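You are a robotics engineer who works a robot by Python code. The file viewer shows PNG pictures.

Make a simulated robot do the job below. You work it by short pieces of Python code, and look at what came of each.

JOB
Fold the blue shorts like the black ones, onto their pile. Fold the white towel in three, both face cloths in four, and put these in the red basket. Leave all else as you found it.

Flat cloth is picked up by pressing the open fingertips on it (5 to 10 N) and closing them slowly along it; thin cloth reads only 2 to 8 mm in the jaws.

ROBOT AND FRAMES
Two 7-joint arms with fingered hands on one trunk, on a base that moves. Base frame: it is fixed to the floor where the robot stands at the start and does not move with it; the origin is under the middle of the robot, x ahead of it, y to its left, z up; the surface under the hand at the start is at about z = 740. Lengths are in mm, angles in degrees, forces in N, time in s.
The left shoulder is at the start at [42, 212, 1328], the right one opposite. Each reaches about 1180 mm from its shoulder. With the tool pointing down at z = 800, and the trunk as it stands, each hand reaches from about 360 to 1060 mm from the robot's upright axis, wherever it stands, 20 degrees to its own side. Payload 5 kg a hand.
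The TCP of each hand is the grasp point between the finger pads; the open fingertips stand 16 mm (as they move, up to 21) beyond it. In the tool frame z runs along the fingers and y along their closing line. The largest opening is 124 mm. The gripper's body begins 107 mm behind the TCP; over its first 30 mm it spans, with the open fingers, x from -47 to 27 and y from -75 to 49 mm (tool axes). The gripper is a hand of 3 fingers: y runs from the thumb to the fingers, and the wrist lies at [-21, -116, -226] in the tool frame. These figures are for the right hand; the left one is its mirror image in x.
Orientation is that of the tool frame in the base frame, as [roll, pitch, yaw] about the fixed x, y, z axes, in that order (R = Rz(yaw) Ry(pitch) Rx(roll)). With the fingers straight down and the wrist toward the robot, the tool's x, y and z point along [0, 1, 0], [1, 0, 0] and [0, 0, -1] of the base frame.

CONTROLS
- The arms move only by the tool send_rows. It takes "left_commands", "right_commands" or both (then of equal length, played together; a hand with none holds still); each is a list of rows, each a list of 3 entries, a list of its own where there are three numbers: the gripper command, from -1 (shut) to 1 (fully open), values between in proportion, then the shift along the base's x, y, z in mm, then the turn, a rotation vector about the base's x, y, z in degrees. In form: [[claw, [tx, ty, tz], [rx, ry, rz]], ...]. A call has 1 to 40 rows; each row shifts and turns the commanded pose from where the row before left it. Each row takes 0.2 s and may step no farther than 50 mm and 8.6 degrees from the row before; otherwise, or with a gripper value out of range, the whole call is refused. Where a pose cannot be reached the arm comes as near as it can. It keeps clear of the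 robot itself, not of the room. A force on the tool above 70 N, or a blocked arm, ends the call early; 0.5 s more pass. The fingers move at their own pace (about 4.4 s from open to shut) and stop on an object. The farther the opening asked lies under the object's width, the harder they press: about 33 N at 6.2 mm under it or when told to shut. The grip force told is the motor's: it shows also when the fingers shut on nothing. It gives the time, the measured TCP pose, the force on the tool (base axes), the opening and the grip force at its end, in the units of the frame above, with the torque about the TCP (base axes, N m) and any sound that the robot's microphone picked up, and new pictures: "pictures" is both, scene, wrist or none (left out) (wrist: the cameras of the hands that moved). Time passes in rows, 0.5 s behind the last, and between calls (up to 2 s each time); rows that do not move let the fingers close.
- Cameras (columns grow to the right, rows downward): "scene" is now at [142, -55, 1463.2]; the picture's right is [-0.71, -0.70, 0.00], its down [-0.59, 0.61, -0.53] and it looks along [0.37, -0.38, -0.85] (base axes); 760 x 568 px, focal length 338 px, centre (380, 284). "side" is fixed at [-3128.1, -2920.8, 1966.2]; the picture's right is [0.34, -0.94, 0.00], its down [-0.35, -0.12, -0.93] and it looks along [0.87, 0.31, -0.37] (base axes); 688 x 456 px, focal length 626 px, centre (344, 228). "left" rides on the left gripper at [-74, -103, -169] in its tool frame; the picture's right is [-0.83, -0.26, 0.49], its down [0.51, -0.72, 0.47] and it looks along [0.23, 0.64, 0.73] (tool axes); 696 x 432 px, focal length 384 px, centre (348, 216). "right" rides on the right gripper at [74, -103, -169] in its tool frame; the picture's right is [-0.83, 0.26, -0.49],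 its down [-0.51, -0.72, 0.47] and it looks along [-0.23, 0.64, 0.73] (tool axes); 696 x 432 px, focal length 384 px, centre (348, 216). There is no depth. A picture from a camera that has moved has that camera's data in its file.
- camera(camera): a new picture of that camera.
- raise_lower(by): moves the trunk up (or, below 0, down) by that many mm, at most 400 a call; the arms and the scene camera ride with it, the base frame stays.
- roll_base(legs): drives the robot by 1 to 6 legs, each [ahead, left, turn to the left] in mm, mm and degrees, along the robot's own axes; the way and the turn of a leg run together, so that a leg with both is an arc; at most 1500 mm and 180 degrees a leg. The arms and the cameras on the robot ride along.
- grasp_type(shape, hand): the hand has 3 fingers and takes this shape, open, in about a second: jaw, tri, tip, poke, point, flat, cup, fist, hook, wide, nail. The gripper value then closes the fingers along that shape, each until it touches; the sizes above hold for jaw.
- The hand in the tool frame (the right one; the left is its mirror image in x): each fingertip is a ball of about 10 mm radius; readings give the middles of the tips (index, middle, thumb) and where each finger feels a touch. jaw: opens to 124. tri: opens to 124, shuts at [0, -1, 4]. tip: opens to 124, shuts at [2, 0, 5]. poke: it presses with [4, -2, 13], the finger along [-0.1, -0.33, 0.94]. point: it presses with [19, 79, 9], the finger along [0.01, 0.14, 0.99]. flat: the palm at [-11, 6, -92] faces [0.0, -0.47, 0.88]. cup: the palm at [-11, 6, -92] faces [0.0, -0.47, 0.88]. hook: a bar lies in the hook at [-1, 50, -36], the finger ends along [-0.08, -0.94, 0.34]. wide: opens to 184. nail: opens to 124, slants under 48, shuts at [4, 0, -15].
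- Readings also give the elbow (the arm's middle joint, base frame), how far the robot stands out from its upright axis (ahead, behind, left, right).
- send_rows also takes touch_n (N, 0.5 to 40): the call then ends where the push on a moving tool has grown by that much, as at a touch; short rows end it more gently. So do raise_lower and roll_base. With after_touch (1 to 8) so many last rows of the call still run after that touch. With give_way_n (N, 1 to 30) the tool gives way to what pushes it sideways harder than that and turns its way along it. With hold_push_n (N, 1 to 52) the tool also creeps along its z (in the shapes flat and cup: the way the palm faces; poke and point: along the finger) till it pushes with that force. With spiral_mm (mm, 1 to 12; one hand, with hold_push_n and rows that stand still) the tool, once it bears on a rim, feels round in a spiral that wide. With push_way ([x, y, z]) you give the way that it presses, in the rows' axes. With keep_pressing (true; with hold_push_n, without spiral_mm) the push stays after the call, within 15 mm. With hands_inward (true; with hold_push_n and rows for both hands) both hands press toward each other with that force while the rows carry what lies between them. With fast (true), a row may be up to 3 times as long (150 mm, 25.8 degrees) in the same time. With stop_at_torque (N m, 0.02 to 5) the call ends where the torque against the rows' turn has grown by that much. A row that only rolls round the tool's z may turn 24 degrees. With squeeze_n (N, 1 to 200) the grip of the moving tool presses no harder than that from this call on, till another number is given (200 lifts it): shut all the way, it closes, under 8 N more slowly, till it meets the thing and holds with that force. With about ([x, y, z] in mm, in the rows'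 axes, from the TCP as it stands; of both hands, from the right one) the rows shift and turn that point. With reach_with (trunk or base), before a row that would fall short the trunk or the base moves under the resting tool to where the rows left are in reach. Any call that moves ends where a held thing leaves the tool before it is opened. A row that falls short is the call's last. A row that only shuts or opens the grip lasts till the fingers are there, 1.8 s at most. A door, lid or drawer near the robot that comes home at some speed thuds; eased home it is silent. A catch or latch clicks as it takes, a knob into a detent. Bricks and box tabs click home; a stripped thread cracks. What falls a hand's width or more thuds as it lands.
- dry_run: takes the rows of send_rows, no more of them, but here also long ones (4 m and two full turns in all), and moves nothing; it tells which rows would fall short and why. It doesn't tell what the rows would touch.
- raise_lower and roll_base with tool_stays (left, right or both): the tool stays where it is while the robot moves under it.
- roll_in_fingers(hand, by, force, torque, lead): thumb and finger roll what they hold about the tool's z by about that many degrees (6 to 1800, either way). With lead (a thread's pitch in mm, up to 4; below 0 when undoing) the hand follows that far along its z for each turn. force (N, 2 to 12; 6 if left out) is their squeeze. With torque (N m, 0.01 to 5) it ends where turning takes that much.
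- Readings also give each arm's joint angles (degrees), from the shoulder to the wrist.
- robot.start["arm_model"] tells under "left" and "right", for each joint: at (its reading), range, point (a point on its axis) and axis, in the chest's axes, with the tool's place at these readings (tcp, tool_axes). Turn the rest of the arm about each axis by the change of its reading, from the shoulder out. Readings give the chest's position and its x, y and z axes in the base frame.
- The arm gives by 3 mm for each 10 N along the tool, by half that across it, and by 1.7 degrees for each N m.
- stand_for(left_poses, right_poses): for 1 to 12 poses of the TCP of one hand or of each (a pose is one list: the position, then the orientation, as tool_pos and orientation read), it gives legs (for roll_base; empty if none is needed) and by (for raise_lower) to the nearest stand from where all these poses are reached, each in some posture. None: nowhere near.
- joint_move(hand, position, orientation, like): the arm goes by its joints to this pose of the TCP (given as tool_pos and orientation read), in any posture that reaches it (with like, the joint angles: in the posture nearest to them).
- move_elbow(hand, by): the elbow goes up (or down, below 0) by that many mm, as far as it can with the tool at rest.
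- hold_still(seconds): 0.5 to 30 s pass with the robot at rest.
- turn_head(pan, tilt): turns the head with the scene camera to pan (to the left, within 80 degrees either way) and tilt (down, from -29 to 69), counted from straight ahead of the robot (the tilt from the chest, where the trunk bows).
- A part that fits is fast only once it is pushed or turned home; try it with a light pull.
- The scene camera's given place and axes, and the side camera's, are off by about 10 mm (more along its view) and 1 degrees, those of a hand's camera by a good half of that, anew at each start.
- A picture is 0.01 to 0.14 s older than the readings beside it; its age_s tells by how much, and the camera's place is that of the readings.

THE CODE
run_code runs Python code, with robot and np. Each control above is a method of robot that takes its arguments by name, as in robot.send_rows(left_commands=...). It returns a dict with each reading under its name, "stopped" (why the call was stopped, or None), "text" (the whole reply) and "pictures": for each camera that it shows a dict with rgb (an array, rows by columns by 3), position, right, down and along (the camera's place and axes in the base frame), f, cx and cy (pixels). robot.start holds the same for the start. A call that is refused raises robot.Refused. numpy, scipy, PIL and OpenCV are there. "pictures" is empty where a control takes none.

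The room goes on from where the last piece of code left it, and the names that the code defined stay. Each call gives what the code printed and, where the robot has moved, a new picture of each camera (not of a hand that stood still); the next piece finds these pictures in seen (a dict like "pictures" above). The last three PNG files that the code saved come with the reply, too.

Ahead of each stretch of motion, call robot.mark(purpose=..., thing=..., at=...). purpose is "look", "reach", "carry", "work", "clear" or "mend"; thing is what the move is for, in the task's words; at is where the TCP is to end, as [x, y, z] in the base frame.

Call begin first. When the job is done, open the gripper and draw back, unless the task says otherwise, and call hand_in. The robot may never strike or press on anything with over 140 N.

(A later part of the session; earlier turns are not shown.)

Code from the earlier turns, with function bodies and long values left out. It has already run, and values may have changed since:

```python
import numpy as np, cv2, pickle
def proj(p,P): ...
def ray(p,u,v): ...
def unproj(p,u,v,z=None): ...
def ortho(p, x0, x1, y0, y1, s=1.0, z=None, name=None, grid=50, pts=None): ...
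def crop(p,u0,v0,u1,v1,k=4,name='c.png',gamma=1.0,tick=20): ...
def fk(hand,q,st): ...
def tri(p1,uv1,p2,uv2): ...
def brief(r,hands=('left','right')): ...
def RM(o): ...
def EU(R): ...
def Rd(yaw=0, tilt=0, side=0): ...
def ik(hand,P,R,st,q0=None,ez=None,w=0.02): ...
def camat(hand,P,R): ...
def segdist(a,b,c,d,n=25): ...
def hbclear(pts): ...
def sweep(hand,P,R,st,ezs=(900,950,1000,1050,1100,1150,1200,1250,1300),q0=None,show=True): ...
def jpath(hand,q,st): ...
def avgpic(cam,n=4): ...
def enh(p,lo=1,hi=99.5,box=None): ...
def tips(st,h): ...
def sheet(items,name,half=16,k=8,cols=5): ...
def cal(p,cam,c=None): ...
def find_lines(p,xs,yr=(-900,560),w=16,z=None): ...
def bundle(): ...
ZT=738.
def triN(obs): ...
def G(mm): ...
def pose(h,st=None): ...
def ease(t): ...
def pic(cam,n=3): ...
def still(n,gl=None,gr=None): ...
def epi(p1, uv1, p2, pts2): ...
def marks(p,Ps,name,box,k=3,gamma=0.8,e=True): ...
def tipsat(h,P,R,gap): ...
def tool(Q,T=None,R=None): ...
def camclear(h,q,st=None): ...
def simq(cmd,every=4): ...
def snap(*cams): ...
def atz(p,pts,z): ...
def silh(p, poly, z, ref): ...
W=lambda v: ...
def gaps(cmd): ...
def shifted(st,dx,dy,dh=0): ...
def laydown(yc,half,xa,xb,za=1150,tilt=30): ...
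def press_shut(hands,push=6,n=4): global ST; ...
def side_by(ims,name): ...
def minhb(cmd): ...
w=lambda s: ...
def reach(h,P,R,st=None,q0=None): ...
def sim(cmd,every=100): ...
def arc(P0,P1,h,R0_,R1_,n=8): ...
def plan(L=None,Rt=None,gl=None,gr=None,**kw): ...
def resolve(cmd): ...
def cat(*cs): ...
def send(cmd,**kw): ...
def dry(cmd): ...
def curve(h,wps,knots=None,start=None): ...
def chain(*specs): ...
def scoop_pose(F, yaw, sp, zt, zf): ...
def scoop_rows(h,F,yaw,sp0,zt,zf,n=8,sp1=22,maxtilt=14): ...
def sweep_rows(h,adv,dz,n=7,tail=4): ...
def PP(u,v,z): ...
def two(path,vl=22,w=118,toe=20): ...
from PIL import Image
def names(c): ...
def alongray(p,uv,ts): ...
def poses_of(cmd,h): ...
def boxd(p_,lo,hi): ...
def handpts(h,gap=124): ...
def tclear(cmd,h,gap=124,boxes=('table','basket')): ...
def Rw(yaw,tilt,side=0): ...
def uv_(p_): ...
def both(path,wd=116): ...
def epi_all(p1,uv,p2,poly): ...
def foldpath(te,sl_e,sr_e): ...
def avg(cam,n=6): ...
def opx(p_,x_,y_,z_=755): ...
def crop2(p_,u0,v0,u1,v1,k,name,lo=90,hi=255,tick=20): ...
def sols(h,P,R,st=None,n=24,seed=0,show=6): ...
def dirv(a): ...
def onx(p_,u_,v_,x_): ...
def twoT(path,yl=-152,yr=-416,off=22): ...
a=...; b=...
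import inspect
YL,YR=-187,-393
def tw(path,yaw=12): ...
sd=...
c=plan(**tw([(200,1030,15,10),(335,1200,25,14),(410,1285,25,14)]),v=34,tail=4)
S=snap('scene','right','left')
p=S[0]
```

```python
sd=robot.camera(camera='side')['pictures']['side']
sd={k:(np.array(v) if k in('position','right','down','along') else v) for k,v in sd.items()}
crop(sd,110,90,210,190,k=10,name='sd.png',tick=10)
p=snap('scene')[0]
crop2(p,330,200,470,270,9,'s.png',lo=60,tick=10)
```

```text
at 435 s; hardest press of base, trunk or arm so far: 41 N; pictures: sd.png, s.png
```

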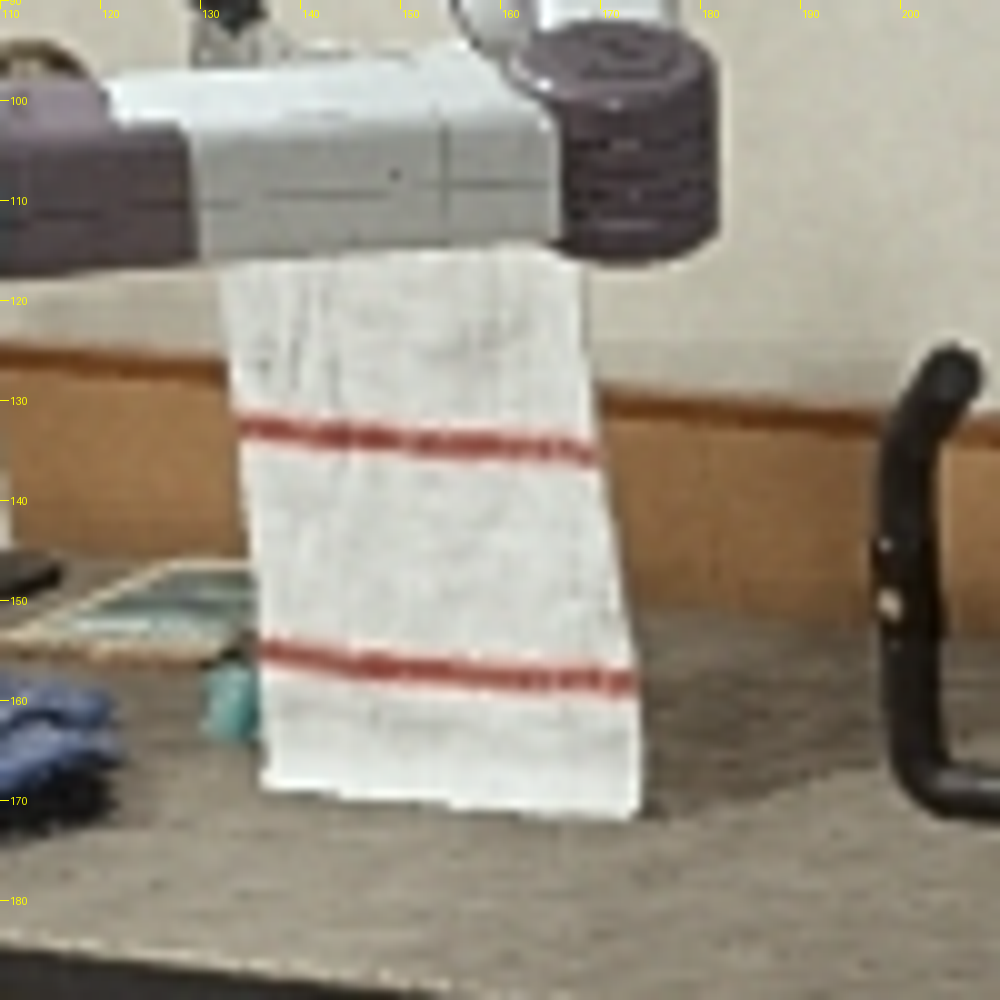

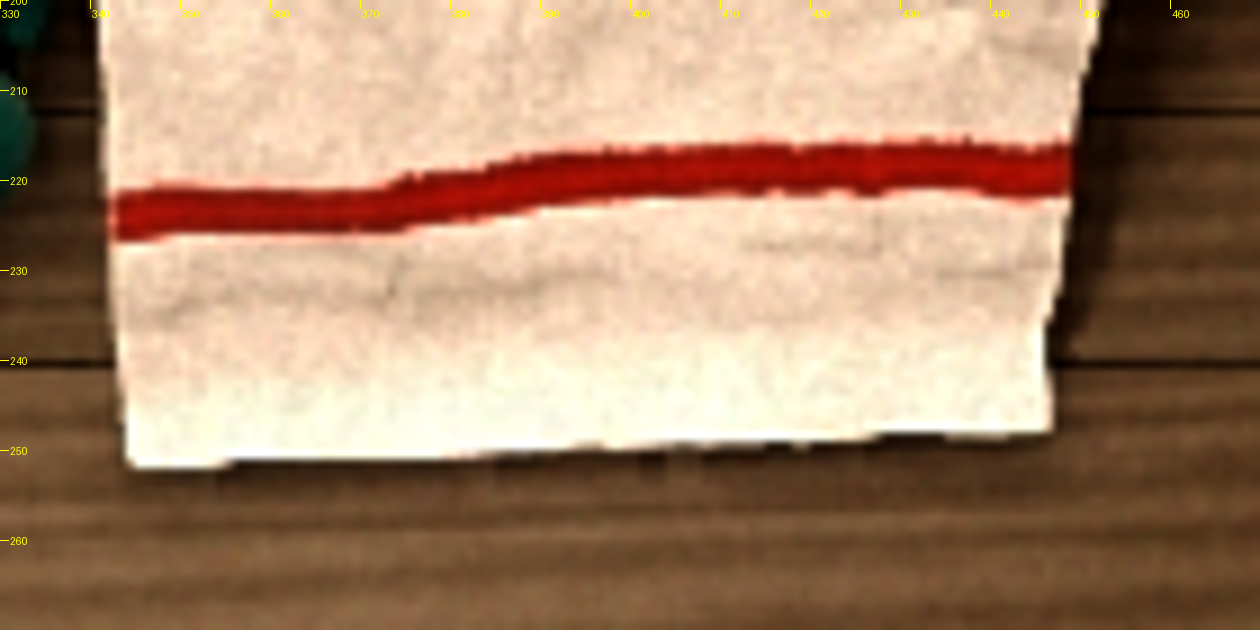

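```python
robot.mark(purpose="work",thing="white towel",at=[432,-290,1314])
c=plan(**tw([(432,1314,25,14)]),v=12,tail=3)
if sim(c): send(c)
p=snap('scene')[0]
crop2(p,330,190,470,270,9,'s.png',lo=60,tick=10)
sd=robot.camera(camera='side')['pictures']['side']
sd={k:(np.array(v) if k in('position','right','down','along') else v) for k,v in sd.items()}
crop(sd,110,110,210,190,k=10,name='sd.png',tick=10)
```

```text
left 7 [ 432. -187. 1314.] [101.  39. -65.  96.  54. -57.  49.] elb [  -9.  243. 1298.]
   right 7 [ 432. -393. 1314.] [105.  48. -70.  96.  63. -50.  43.] elb [ -56. -791. 1323.]
  rows 8 {'err': 0, 'hb': 232, 'arms': 144, 'cam': 78, 'low': 485}
t 437.0 stopped: None | base [-439.0, -243.1, -0.1] chest [-418.8, -244.9, 1332.7]
  left pos [432.5, -186.8, 1314.7] ori [154.2, 12.6, 71.8] F [-0.7, -0.3, -0.4] gap 0.0 gf 33.2 elb [-8.9, 243.9, 1299.1] q [101.3, 39.2, -64.8, 95.7, 54.1, -56.4, 48.4]
  right pos [432.0, -393.5, 1313.8] ori [154.4, -12.8, 108.2] F [-0.1, 0.3, -0.3] gap 0.0 gf 33.5 elb [-56.8, -792.2, 1326.1] q [105.6, 48.3, -71.1, 95.5, 63.8, -49.0, 42.8]
  > left joints allow a turn about the tool's z of: [190.0, -140.0]
  > right joints allow a turn about the tool's z of: [150.0, -180.0]
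  > hardest press of base, trunk or arm so far: 41 N
  > stops so far: 1
at 438 s; hardest press of base, trunk or arm so far: 41 N; pictures: scene, right, left, side, s.png, sd.png
```

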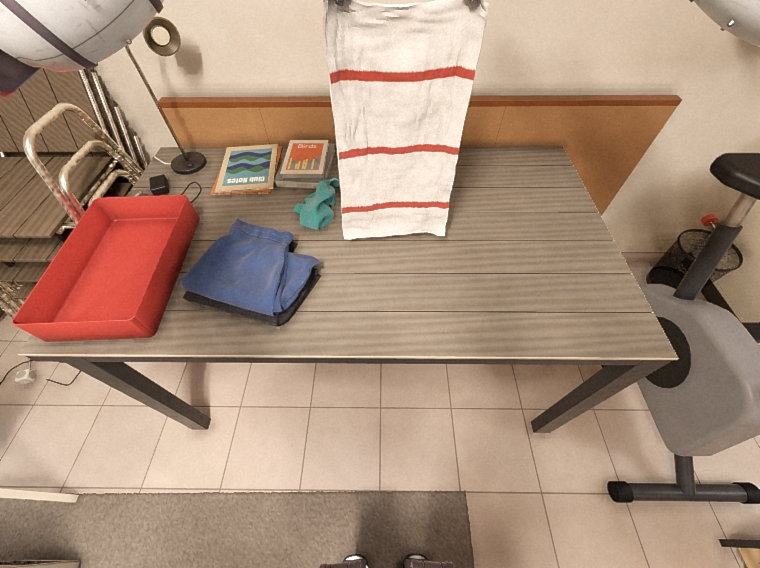

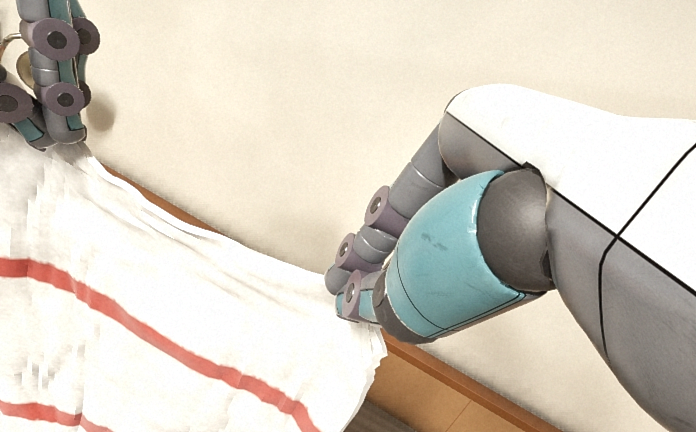

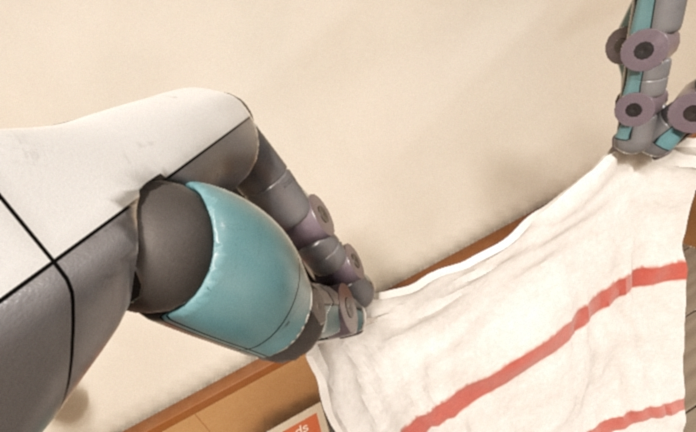

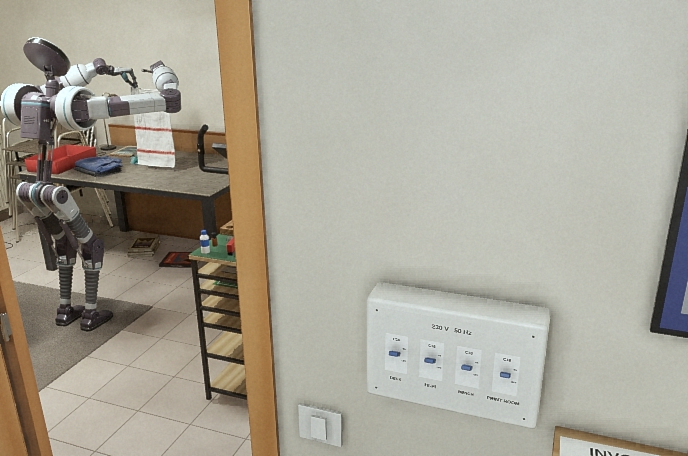

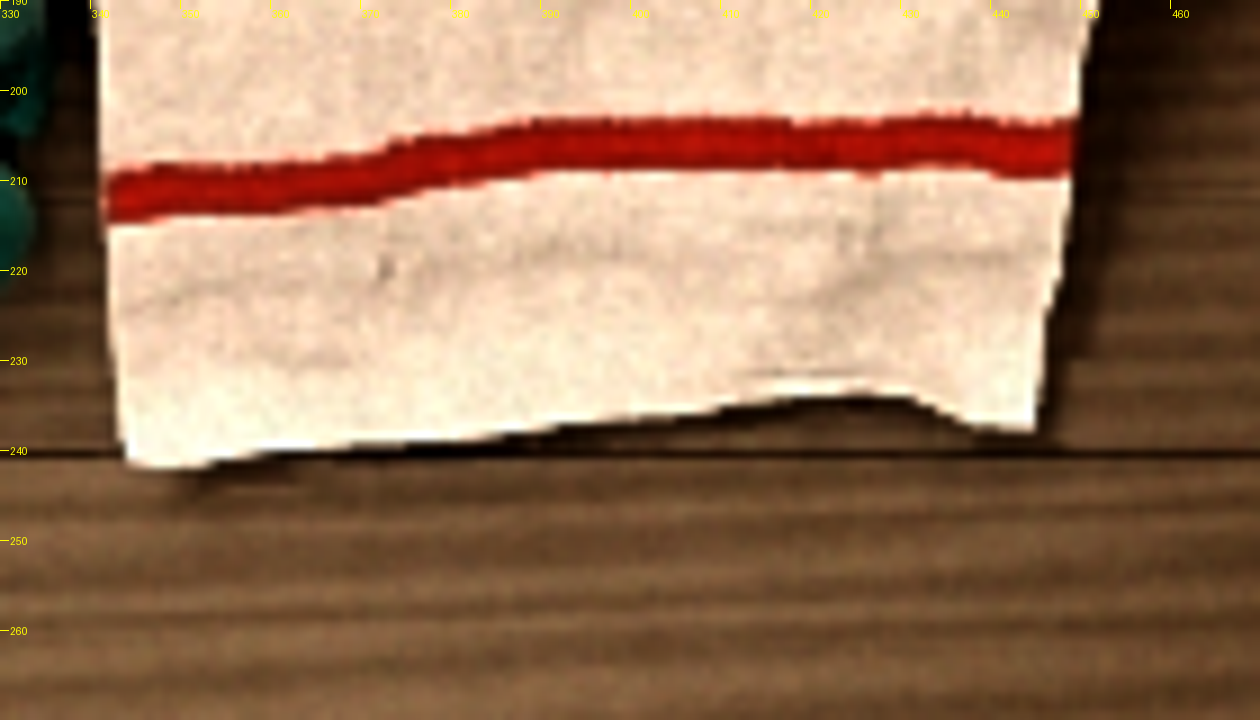

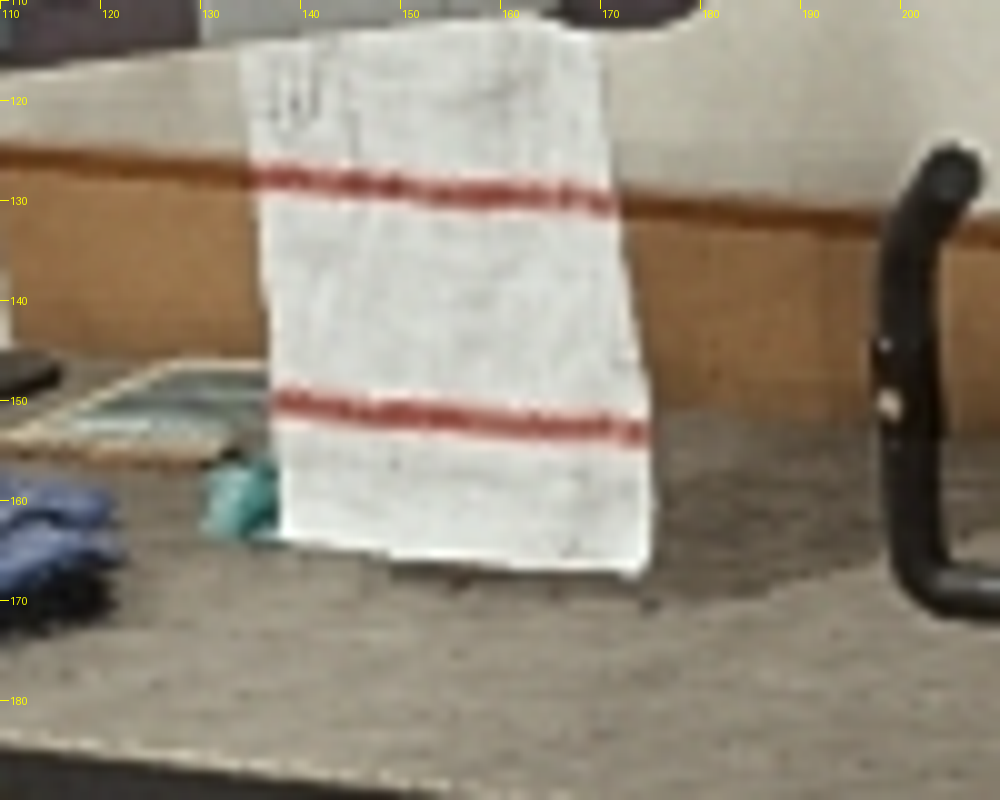

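```python
for tl,sd in ((0,14),(0,30),(10,25),(-10,25)):
    print('--',tl,sd)
    c=chain(dict(**tw([(250,1322,15,(14+sd)/2),(83,1300,tl,sd)]),v=40),dict(**tw([(230,1145,tl,sd),(380,1000,8,14)]),v=36))
    print(sim(c,8))
print(robot.start['arm_model']['right']['range'])
```

```text
-- 0 14
   left 7 [ 180. -187. 1317.] [106.  49. -62. 125.  69. -80.  66.] elb [ -62.  307. 1334.]
   right 7 [ 179. -393. 1317.] [112.  62. -69. 125.  77. -71.  58.] elb [-146. -863. 1358.]
   left 15 [ 131. -187. 1248.] [103.  51. -64. 130.  72. -82.  70.] elb [ -70.  315. 1314.]
   right 15 [ 131. -393. 1248.] [109.  64. -71. 130.  79. -73.  61.] elb [-160. -872. 1343.]
   left 23 [ 329. -187. 1048.] [ 88.  44. -74. 105.  52. -58.  56.] elb [ -47.  272. 1212.]
   right 23 [ 329. -393. 1048.] [ 93.  53. -80. 105.  60. -50.  51.] elb [ -92. -817. 1253.]
   left 27 [ 380. -187. 1000.] [ 85.  40. -75.  96.  49. -51.  53.] elb [ -38.  250. 1189.]
   right 27 [ 380. -393. 1000.] [ 90.  49. -81.  96.  57. -43.  48.] elb [ -73. -794. 1228.]
  rows 28 {'err': 0, 'hb': 190, 'arms': 137, 'cam': 69, 'low': 369}
True
-- 0 30
   left 7 [ 180. -187. 1317.] [101.  53. -59. 125.  73. -70.  67.] elb [ -87.  331. 1309.]
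   right 7 [ 179. -393. 1317.] [107.  66. -67. 124.  83. -61.  57.] elb [-173. -879. 1340.]
   left 15 [ 131. -187. 1248.] [ 95.  57. -60. 130.  77. -68.  71.] elb [-115.  350. 1282.]
   right 15 [ 131. -393. 1248.] [102.  70. -69. 128.  87. -59.  59.] elb [-204. -895. 1322.]
   left 23 [ 329. -187. 1048.] [ 86.  45. -71. 104.  56. -55.  55.] elb [ -58.  279. 1201.]
   right 23 [ 329. -393. 1048.] [ 91.  54. -79. 104.  65. -46.  49.] elb [-101. -823. 1247.]
   left 27 [ 380. -187. 1000.] [ 85.  40. -74.  96.  49. -51.  53.] elb [ -39.  249. 1184.]
   right 27 [ 380. -393. 1000.] [ 90.  49. -81.  96.  57. -44.  48.] elb [ -73. -793. 1227.]
  rows 28 {'err': 0, 'hb': 179, 'arms': 140, 'cam': 53, 'low': 367}
True
-- 10 25
   left 7 [ 180. -187. 1317.] [101.  53. -59. 127.  68. -71.  68.] elb [ -87.  331. 1311.]
   right 7 [ 179. -393. 1317.] [108.  66. -67. 126.  77. -61.  59.] elb [-176. -881. 1340.]
   left 15 [ 131. -187. 1248.] [ 95.  58. -61. 135.  65. -67.  73.] elb [-122.  355. 1281.]
   right 15 [ 131. -393. 1248.] [102.  72. -69. 134.  75. -55.  62.] elb [-220. -901. 1321.]
   left 23 [ 329. -187. 1048.] [ 85.  45. -72. 106.  51. -53.  57.] elb [ -62.  283. 1200.]
   right 23 [ 329. -393. 1048.] [ 91.  55. -80. 106.  59. -44.  52.] elb [-105. -827. 1246.]
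   left 27 [ 380. -187. 1000.] [ 85.  40. -74.  96.  49. -51.  53.] elb [ -38.  249. 1187.]
   right 27 [ 380. -393. 1000.] [ 90.  49. -82.  96.  57. -43.  48.] elb [ -73. -794. 1230.]
  rows 28 {'err': 0, 'hb': 176, 'arms': 140, 'cam': 51, 'low': 368}
True
-- -10 25
   left 7 [ 180. -187. 1317.] [104.  51. -60. 123.  76. -76.  66.] elb [ -71.  317. 1323.]
   right 7 [ 179. -393. 1317.] [110.  63. -68. 122.  85. -68.  57.] elb [-154. -868. 1350.]
   left 15 [ 131. -187. 1248.] [100.  52. -62. 124.  84. -78.  70.] elb [ -80.  324. 1300.]
   right 15 [ 131. -393. 1248.] [106.  64. -70. 124.  93. -71.  59.] elb [-162. -873. 1334.]
   left 23 [ 329. -187. 1048.] [ 87.  43. -72. 103.  58. -58.  54.] elb [ -47.  270. 1209.]
   right 23 [ 329. -393. 1048.] [ 93.  52. -79. 102.  67. -51.  48.] elb [ -90. -815. 1251.]
   left 27 [ 380. -187. 1000.] [ 85.  40. -74.  96.  49. -51.  53.] elb [ -38.  249. 1185.]
   right 27 [ 380. -393. 1000.] [ 90.  49. -81.  96.  57. -44.  48.] elb [ -73. -793. 1226.]
  rows 28 {'err': 0, 'hb': 190, 'arms': 140, 'cam': 64, 'low': 367}
True
[[-66.0, 170.0], [-23.0, 147.0], [-147.0, 147.0], [2.0, 144.0], [-164.0, 164.0], [-115.0, 115.0], [-172.0, 172.0]]
at 438 s; hardest press of base, trunk or arm so far: 41 N; pictures: none, as the robot has not moved
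```

```python
robot.mark(purpose="work",thing="white towel",at=[330,-290,1050])
c=chain(dict(**tw([(250,1320,15,16),(72,1310,5,20)]),v=36),dict(**tw([(104,1278,5,20),(215,1166,5,17),(330,1050,8,14)]),v=32,tail=2))
if sim(c): send(c)
S=snap('scene','right','left')
ortho(S[0],0,520,-520,-60,s=2.2,z=ZT+3,name='o.png')
```

```text
left 31 [ 330. -187. 1050.] [ 87.  44. -73. 106.  49. -57.  58.] elb [ -52.  276. 1208.]
   right 31 [ 330. -393. 1050.] [ 92.  54. -80. 106.  57. -48.  53.] elb [ -97. -821. 1250.]
  rows 32 {'err': 0, 'hb': 184, 'arms': 140, 'cam': 59, 'low': 407}
t 445.5 stopped: None | base [-439.0, -243.1, -0.1] chest [-419.2, -244.9, 1332.6]
  left pos [329.2, -186.8, 1050.2] ori [172.1, 14.3, 75.9] F [-0.6, 0.1, -0.4] gap 0.0 gf 33.2 elb [-53.0, 276.0, 1206.1] q [86.9, 44.3, -72.8, 105.8, 50.1, -56.8, 57.1]
  right pos [329.7, -392.9, 1050.4] ori [171.9, -13.5, 103.7] F [-0.7, 0.5, -0.3] gap 0.0 gf 33.2 elb [-97.2, -820.1, 1249.0] q [92.2, 53.4, -79.6, 106.2, 56.6, -49.2, 52.8]
  > left joints allow a turn about the tool's z of: [200.0, -130.0]
  > right joints allow a turn about the tool's z of: [130.0, -200.0]
  > hardest press of base, trunk or arm so far: 41 N
  > stops so far: 1
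at 446 s; hardest press of base, trunk or arm so far: 41 N; pictures: scene, right, left, side, o.png
```

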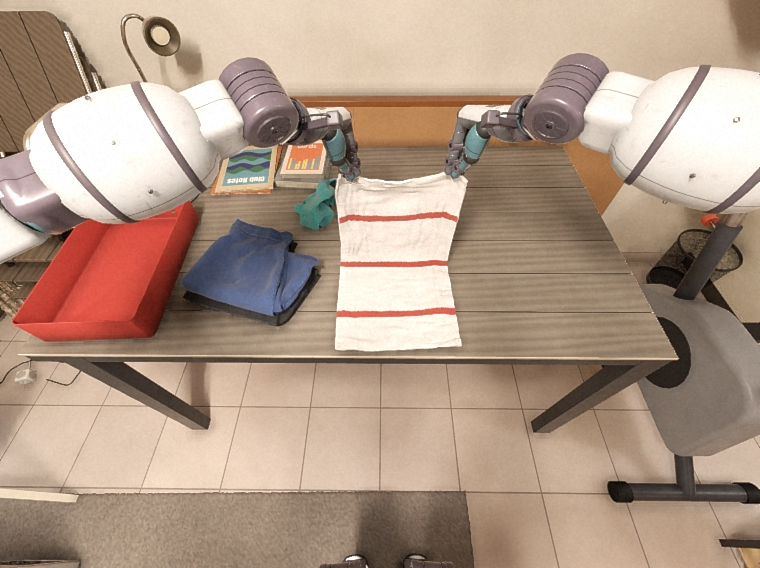

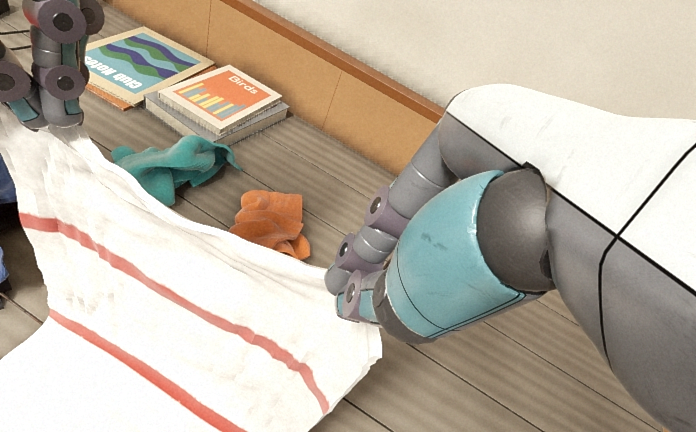

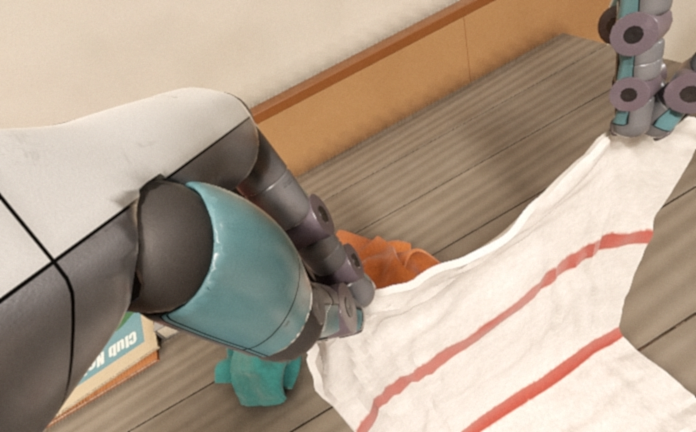

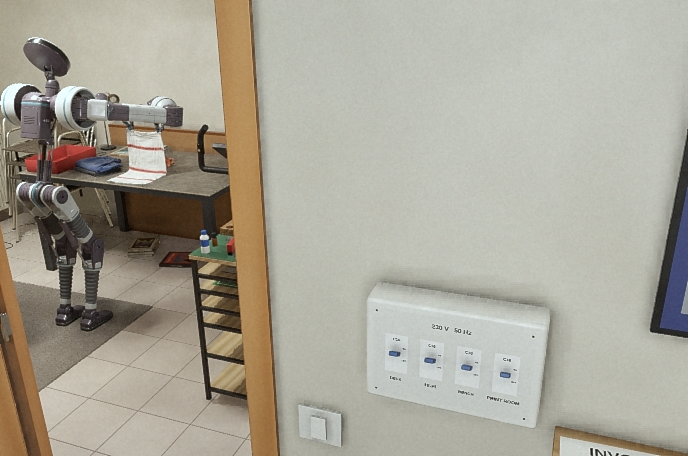

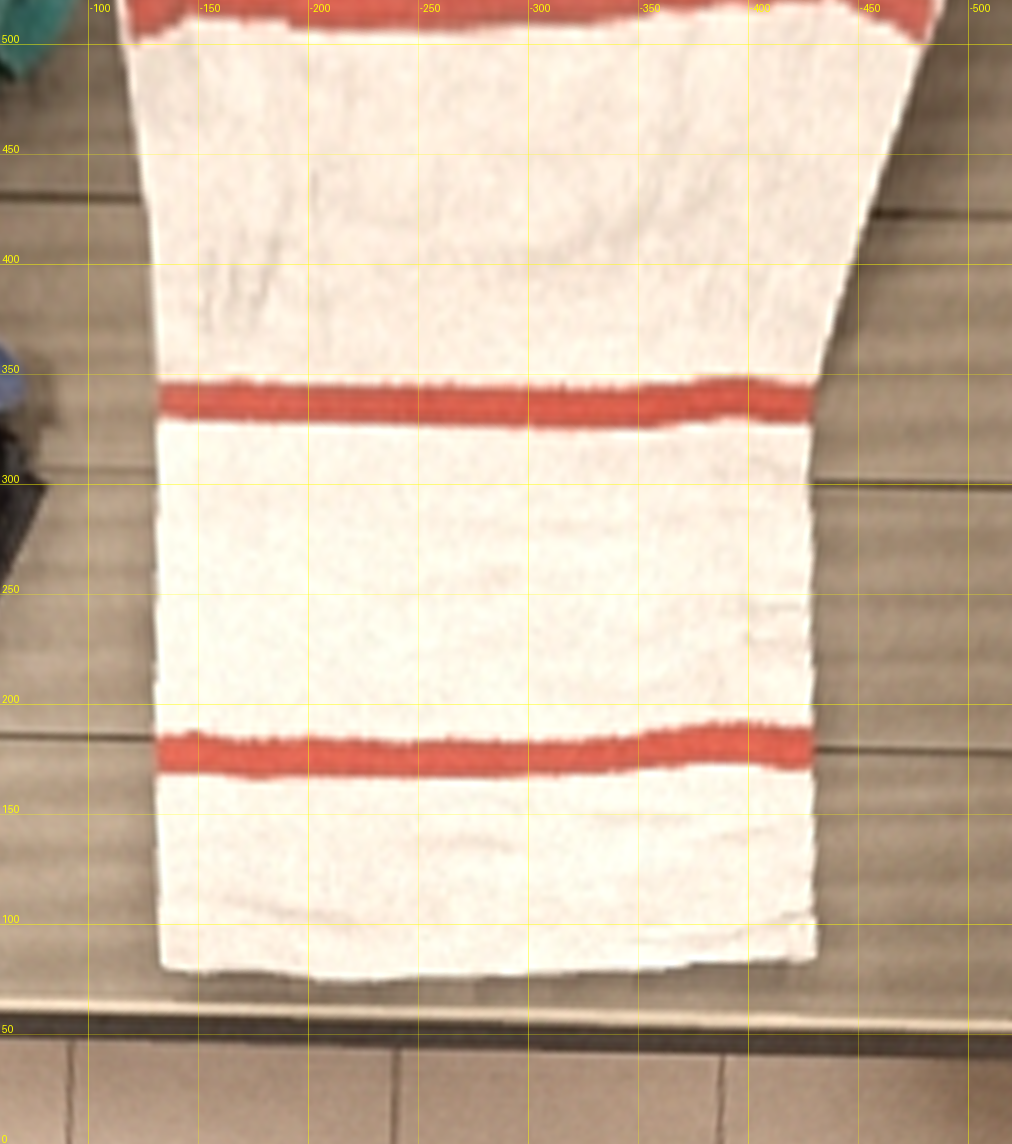

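```python
ps,pr,pl=S
a=crop2(ps,325,160,480,275,7,None,lo=60,tick=10); a.save('s.png')
b=crop2(pr,0,90,200,350,4,None,lo=60,tick=20); c_=crop2(pl,500,100,696,360,4,None,lo=60,tick=20)
side_by([b,c_],'h.png')
print(triN([(ps,(340,264.5)),(pr,(50,315))]),triN([(ps,(448,263)),(pl,(621,332))]))
print(triN([(ps,(340,218.5)),(pr,(20,219))]),triN([(ps,(458,218)),(pl,(652,236)),(pr,(326,405))]))
```

```text
Traceback (most recent call last):
  File "code190", line 2, in <module>
    a=crop2(ps,325,160,480,275,7,None,lo=60,tick=10); a.save('s.png')
  File "code131", line 4, in crop2
    return crop(q,u0,v0,u1,v1,k=k,name=name,tick=tick)
  File "code2", line 46, in crop
    I.save(name); return I
    ~~~~~~^^^^^^
ValueError: unknown file extension:
at 446 s; hardest press of base, trunk or arm so far: 41 N; pictures: none, as the robot has not moved
```

```python
ps,pr,pl=S
b=crop2(pr,0,90,200,350,4,'t.png',lo=60,tick=20); c_=crop2(pl,500,100,696,360,4,'t.png',lo=60,tick=20)
a=crop2(ps,325,160,480,275,8,'s.png',lo=60,tick=10)
side_by([b,c_],'h.png')
b=crop2(pr,280,250,420,432,5,'t.png',lo=60,tick=20); c_=crop2(pl,280,250,420,432,5,'t.png',lo=60,tick=20)
side_by([c_,b],'t.png')
print(triN([(ps,(340,264.5)),(pr,(50,315))]),triN([(ps,(448,263)),(pl,(621,332))]))
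print(triN([(ps,(340,218.5)),(pr,(20,219))]),triN([(ps,(458,218)),(pl,(652,236)),(pr,(326,405))]))
```

```text
(array([ 308.8, -135.5,  775.6]), [[0.1, 0.0], [-0.1, -0.1]]) (array([ 314.2, -424. ,  769.2]), [[0.1, -0.0], [-0.1, 0.2]])
(array([ 305.6, -152.8,  941.7]), [[0.0, 0.0], [-0.1, -0.0]]) (array([ 316.9, -419.7,  930.7]), [[-1.1, -1.0], [-2.8, -0.6], [1.2, 7.7]])
at 446 s; hardest press of base, trunk or arm so far: 41 N; pictures: s.png, h.png, t.png
```

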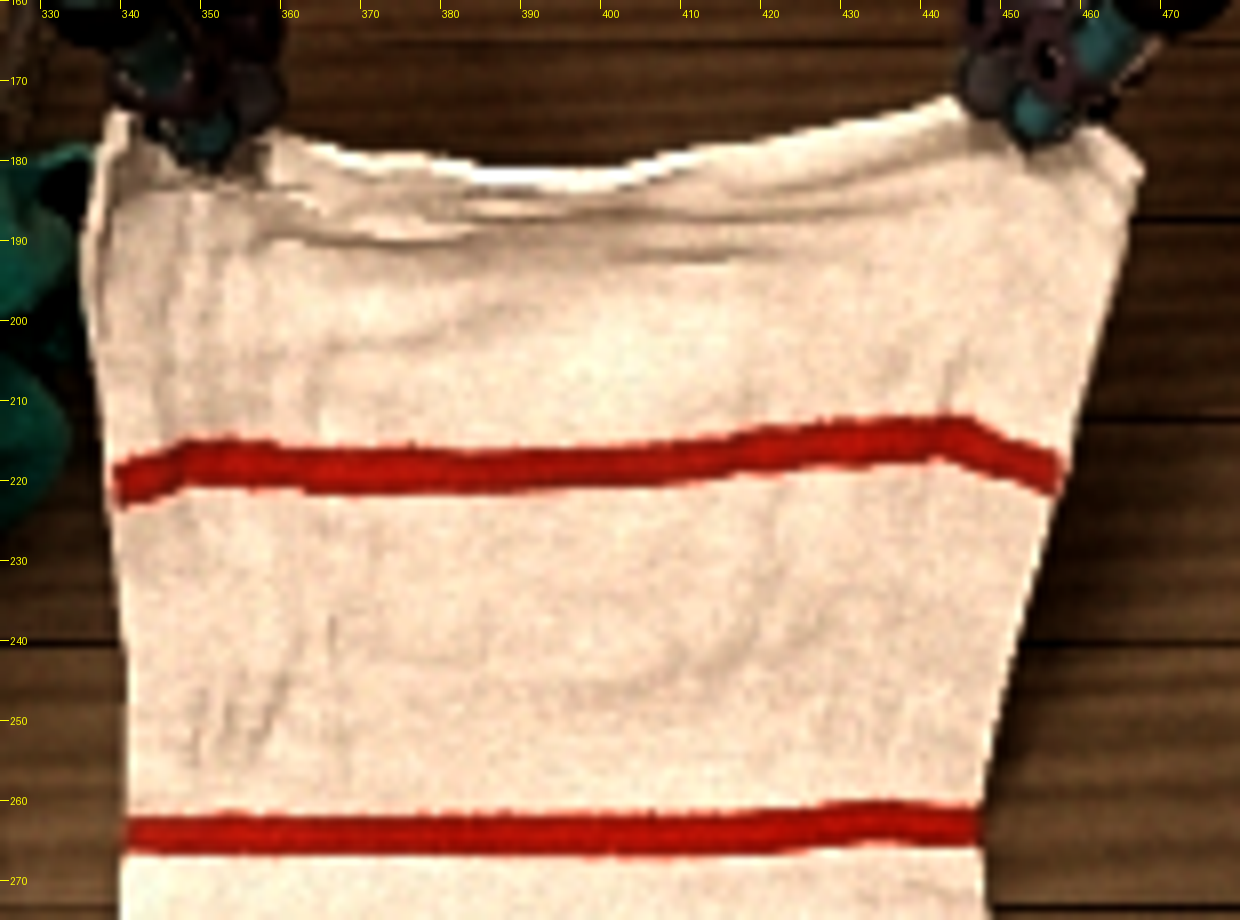

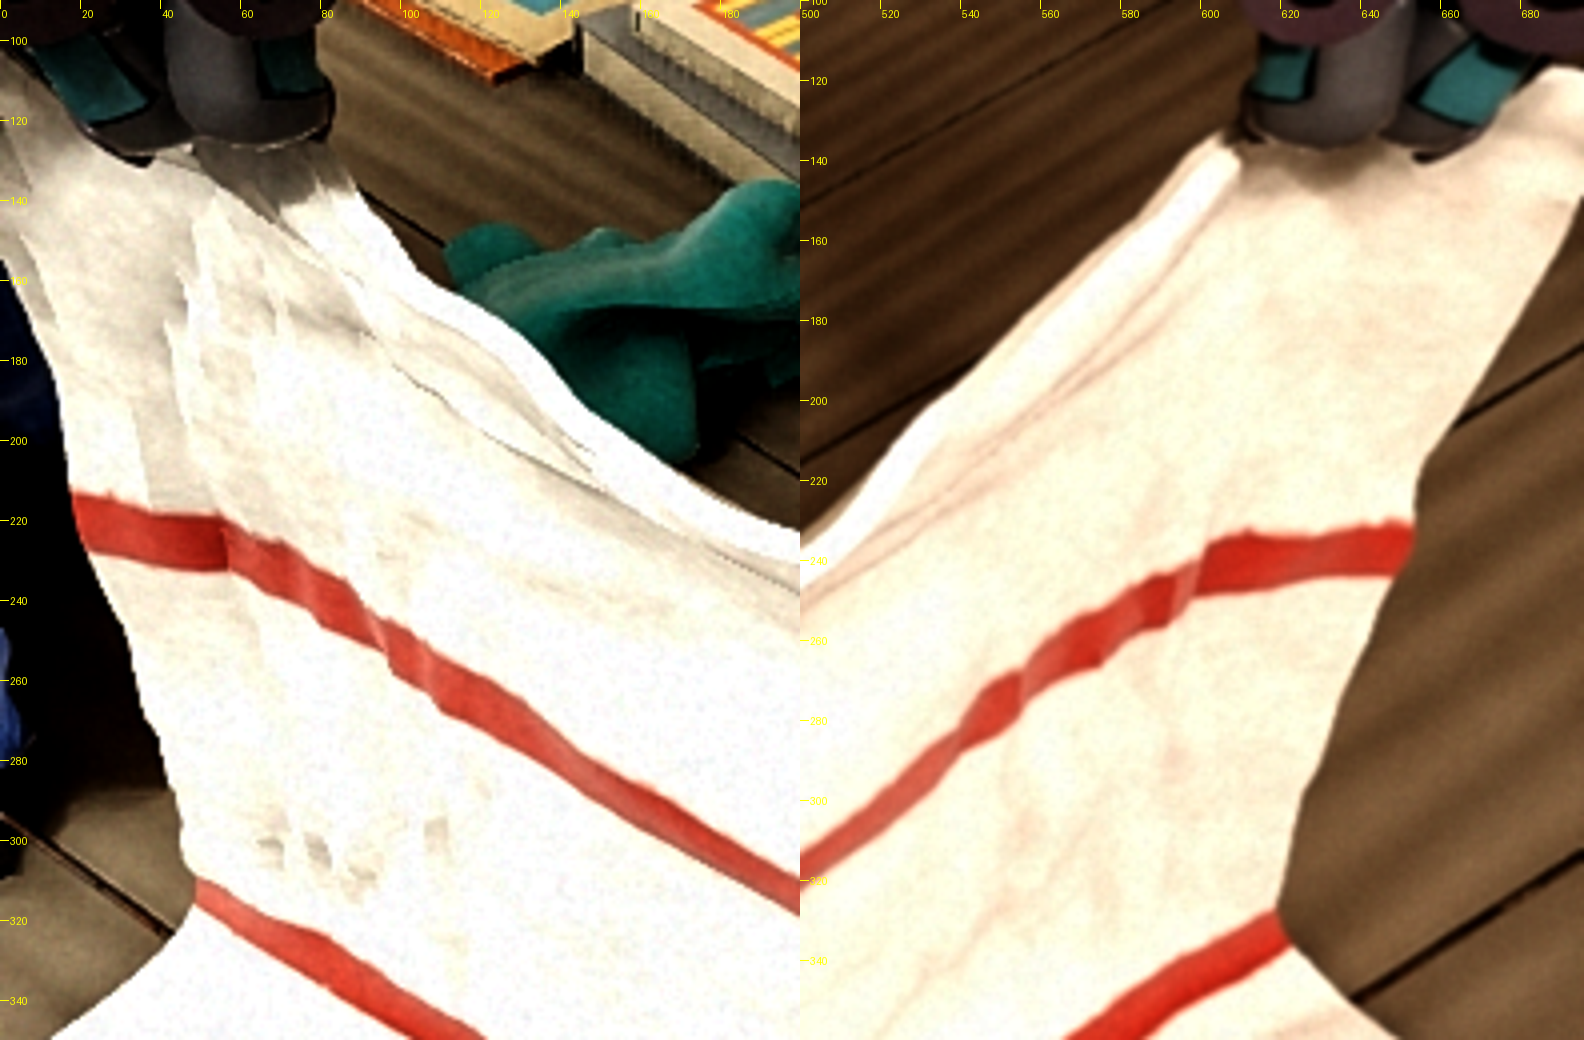

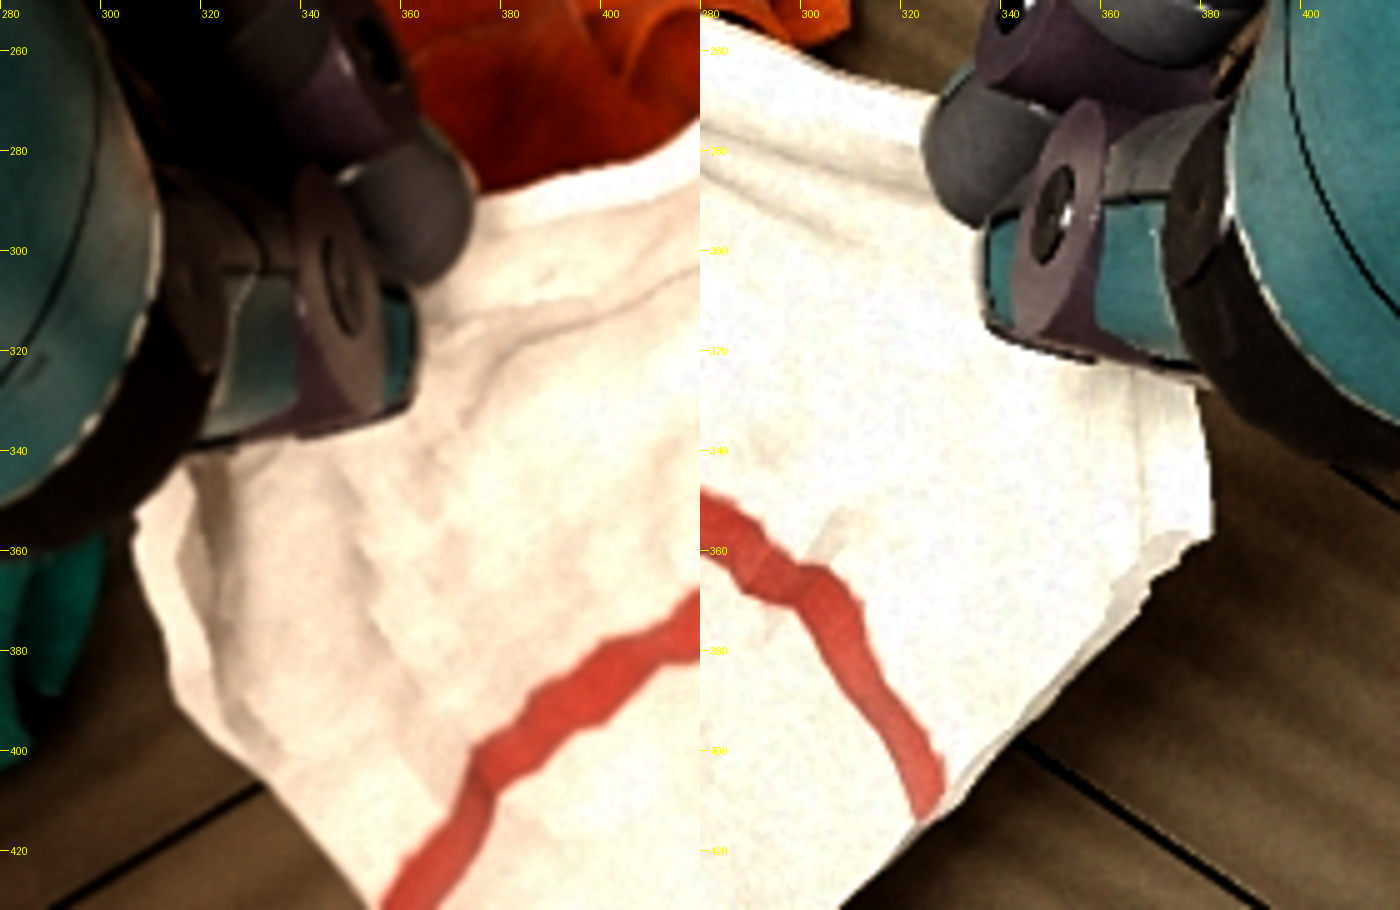

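```python
YL,YR=-184,-390
robot.mark(purpose="work",thing="white towel",at=[276,-287,783])
c=chain(dict(**tw([(392,985,10,14),(440,925,14,14),(436,902,17,14),(400,866,24,15),(345,818,34,16),(305,792,40,16),(277,783,40,16)]),v=26,tail=2))
ok=sim(c,6); tclear(c,'left',0); tclear(c,'right',0)
for h in ('left','right'):
    P,R=poses_of(c,h)[-1]; print([t.round() for t in tipsat(h,P,R,22)])
print(ok,np.array([p_[0] for p_ in poses_of(c,'left')]).round()[:,[0,2]].tolist())
```

```text
left 5 [ 379. -184. 1000.] [ 84.  41. -74.  97.  47. -50.  54.] elb [ -43.  254. 1184.]
   right 5 [ 379. -390. 1000.] [ 89.  49. -81.  97.  55. -43.  50.] elb [ -76. -795. 1224.]
   left 11 [ 428. -184.  889.] [ 73.  36. -72.  86.  30. -33.  56.] elb [ -58.  223. 1108.]
   right 11 [ 428. -390.  889.] [ 77.  44. -76.  86.  37. -26.  53.] elb [ -79. -762. 1142.]
   left 17 [ 322. -184.  802.] [ 39.  33. -45.  95. -14. -18.  67.] elb [-228.  207.  949.]
   right 17 [ 322. -390.  802.] [ 36.  39. -42.  94.  -5. -12.  61.] elb [-251. -741.  970.]
   left 23 [ 277. -184.  783.] [ 29.  31. -39.  98. -21. -15.  66.] elb [-287.  194.  920.]
   right 23 [ 277. -390.  783.] [ 27.  37. -34.  97. -10.  -9.  59.] elb [-309. -728.  942.]
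   left 24 [ 277. -184.  783.] [ 29.  31. -39.  98. -21. -15.  66.] elb [-287.  194.  920.]
   right 24 [ 277. -390.  783.] [ 27.  37. -34.  97. -10.  -9.  59.] elb [-309. -728.  942.]
  rows 25 {'err': 0, 'hb': 190, 'arms': 140, 'cam': 72, 'low': 58}
  clear left [(('table', 'thumb'), (26, 22)), (('table', 'middle'), (35, 22)), (('table', 'thumbmid'), (38, 22)), (('table', 'index'), (40, 22)), (('table', 'body'), (70, 22))]
  clear right [(('table', 'thumb'), (26, 22)), (('table', 'middle'), (35, 22)), (('table', 'thumbmid'), (38, 22)), (('table', 'index'), (40, 22)), (('table', 'body'), (70, 22))]
[array([ 292., -197.,  795.]), array([ 301., -175.,  789.]), array([ 263., -182.,  767.])]
[array([ 292., -377.,  795.]), array([ 301., -399.,  789.]), array([ 263., -392.,  767.])]
True [[331.0, 1049.0], [335.0, 1045.0], [342.0, 1038.0], [352.0, 1028.0], [364.0, 1015.0], [379.0, 1000.0], [394.0, 983.0], [412.0, 966.0], [430.0, 949.0], [440.0, 930.0], [438.0, 908.0], [428.0, 889.0], [409.0, 874.0], [392.0, 858.0], [375.0, 843.0], [358.0, 828.0], [340.0, 814.0], [322.0, 802.0], [307.0, 793.0], [294.0, 788.0], [285.0, 785.0], [279.0, 783.0], [277.0, 783.0], [277.0, 783.0], [277.0, 783.0]]
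at 446 s; hardest press of base, trunk or arm so far: 41 N; pictures: none, as the robot has not moved
```

```python
send(c)
S=snap('scene','right','left')
ortho(S[0],0,520,-520,-60,s=2.2,z=ZT+8,name='o.png')
```

```text
t 451.4 stopped: None | base [-439.0, -243.1, -0.1] chest [-419.0, -244.9, 1332.6]
  left pos [277.4, -184.3, 782.0] ori [138.7, 11.9, 67.7] F [-0.2, 0.1, -0.3] gap 0.0 gf 32.7 elb [-283.1, 198.9, 923.0] q [30.1, 31.8, -40.4, 97.8, -25.6, -15.8, 71.6]
  right pos [276.8, -389.6, 783.1] ori [139.1, -12.1, 112.6] F [0.0, 0.3, 0.0] gap 0.0 gf 33.3 elb [-305.0, -733.1, 946.0] q [27.5, 37.7, -35.3, 97.5, -14.2, -9.2, 64.1]
  > left joints allow a turn about the tool's z of: [290.0, -210.0]
  > right joints allow a turn about the tool's z of: [190.0, -280.0]
  > hardest press of base, trunk or arm so far: 41 N
  > stops so far: 1
at 451 s; hardest press of base, trunk or arm so far: 41 N; pictures: scene, right, left, side, o.png
```

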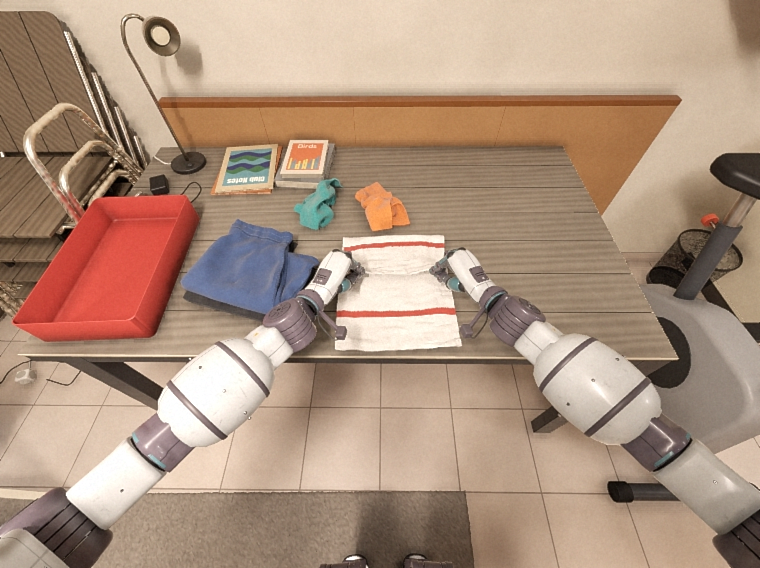

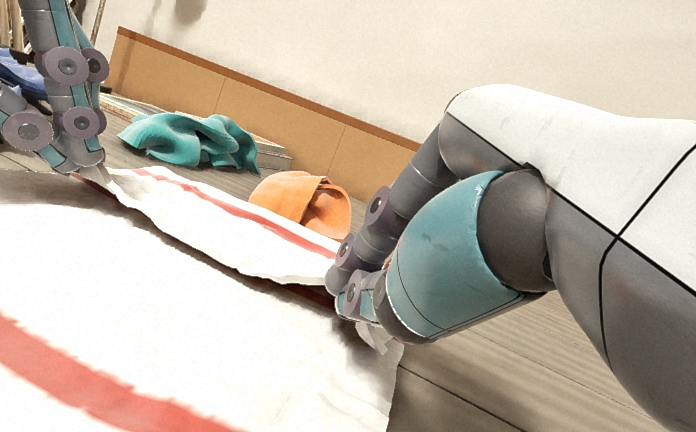

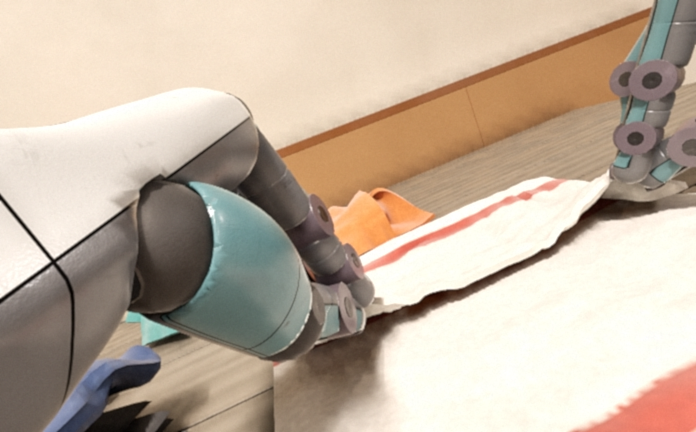

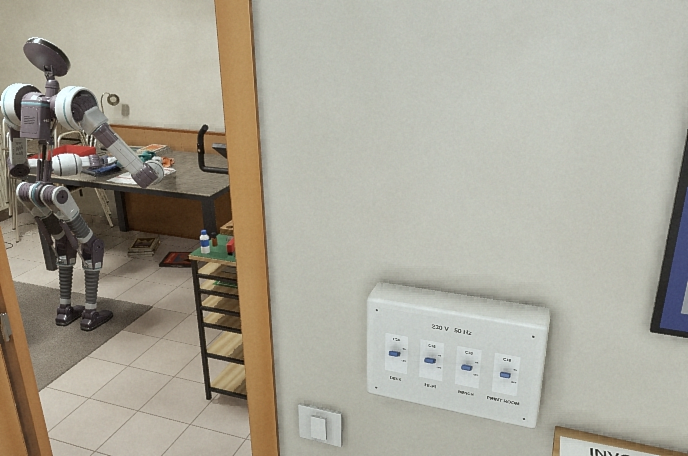

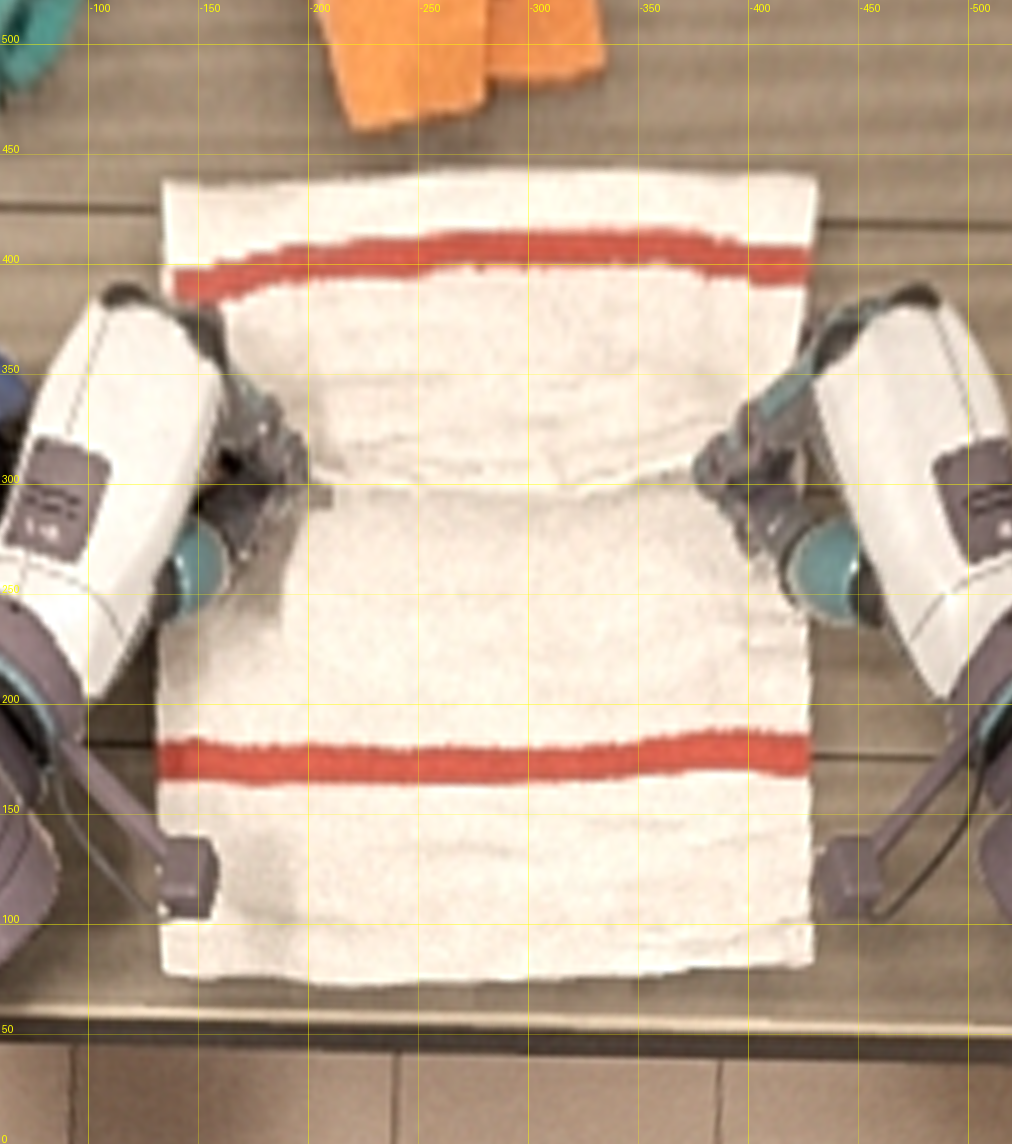

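```python
ps,pr,pl=S
b=crop2(pr,60,140,360,320,4,'h.png',lo=60,tick=20); c_=crop2(pl,350,150,696,330,4,'t.png',lo=60,tick=20)
a=crop2(ps,335,225,455,290,10,'s.png',lo=60,tick=10)
```

```text
at 451 s; hardest press of base, trunk or arm so far: 41 N; pictures: h.png, t.png, s.png
```

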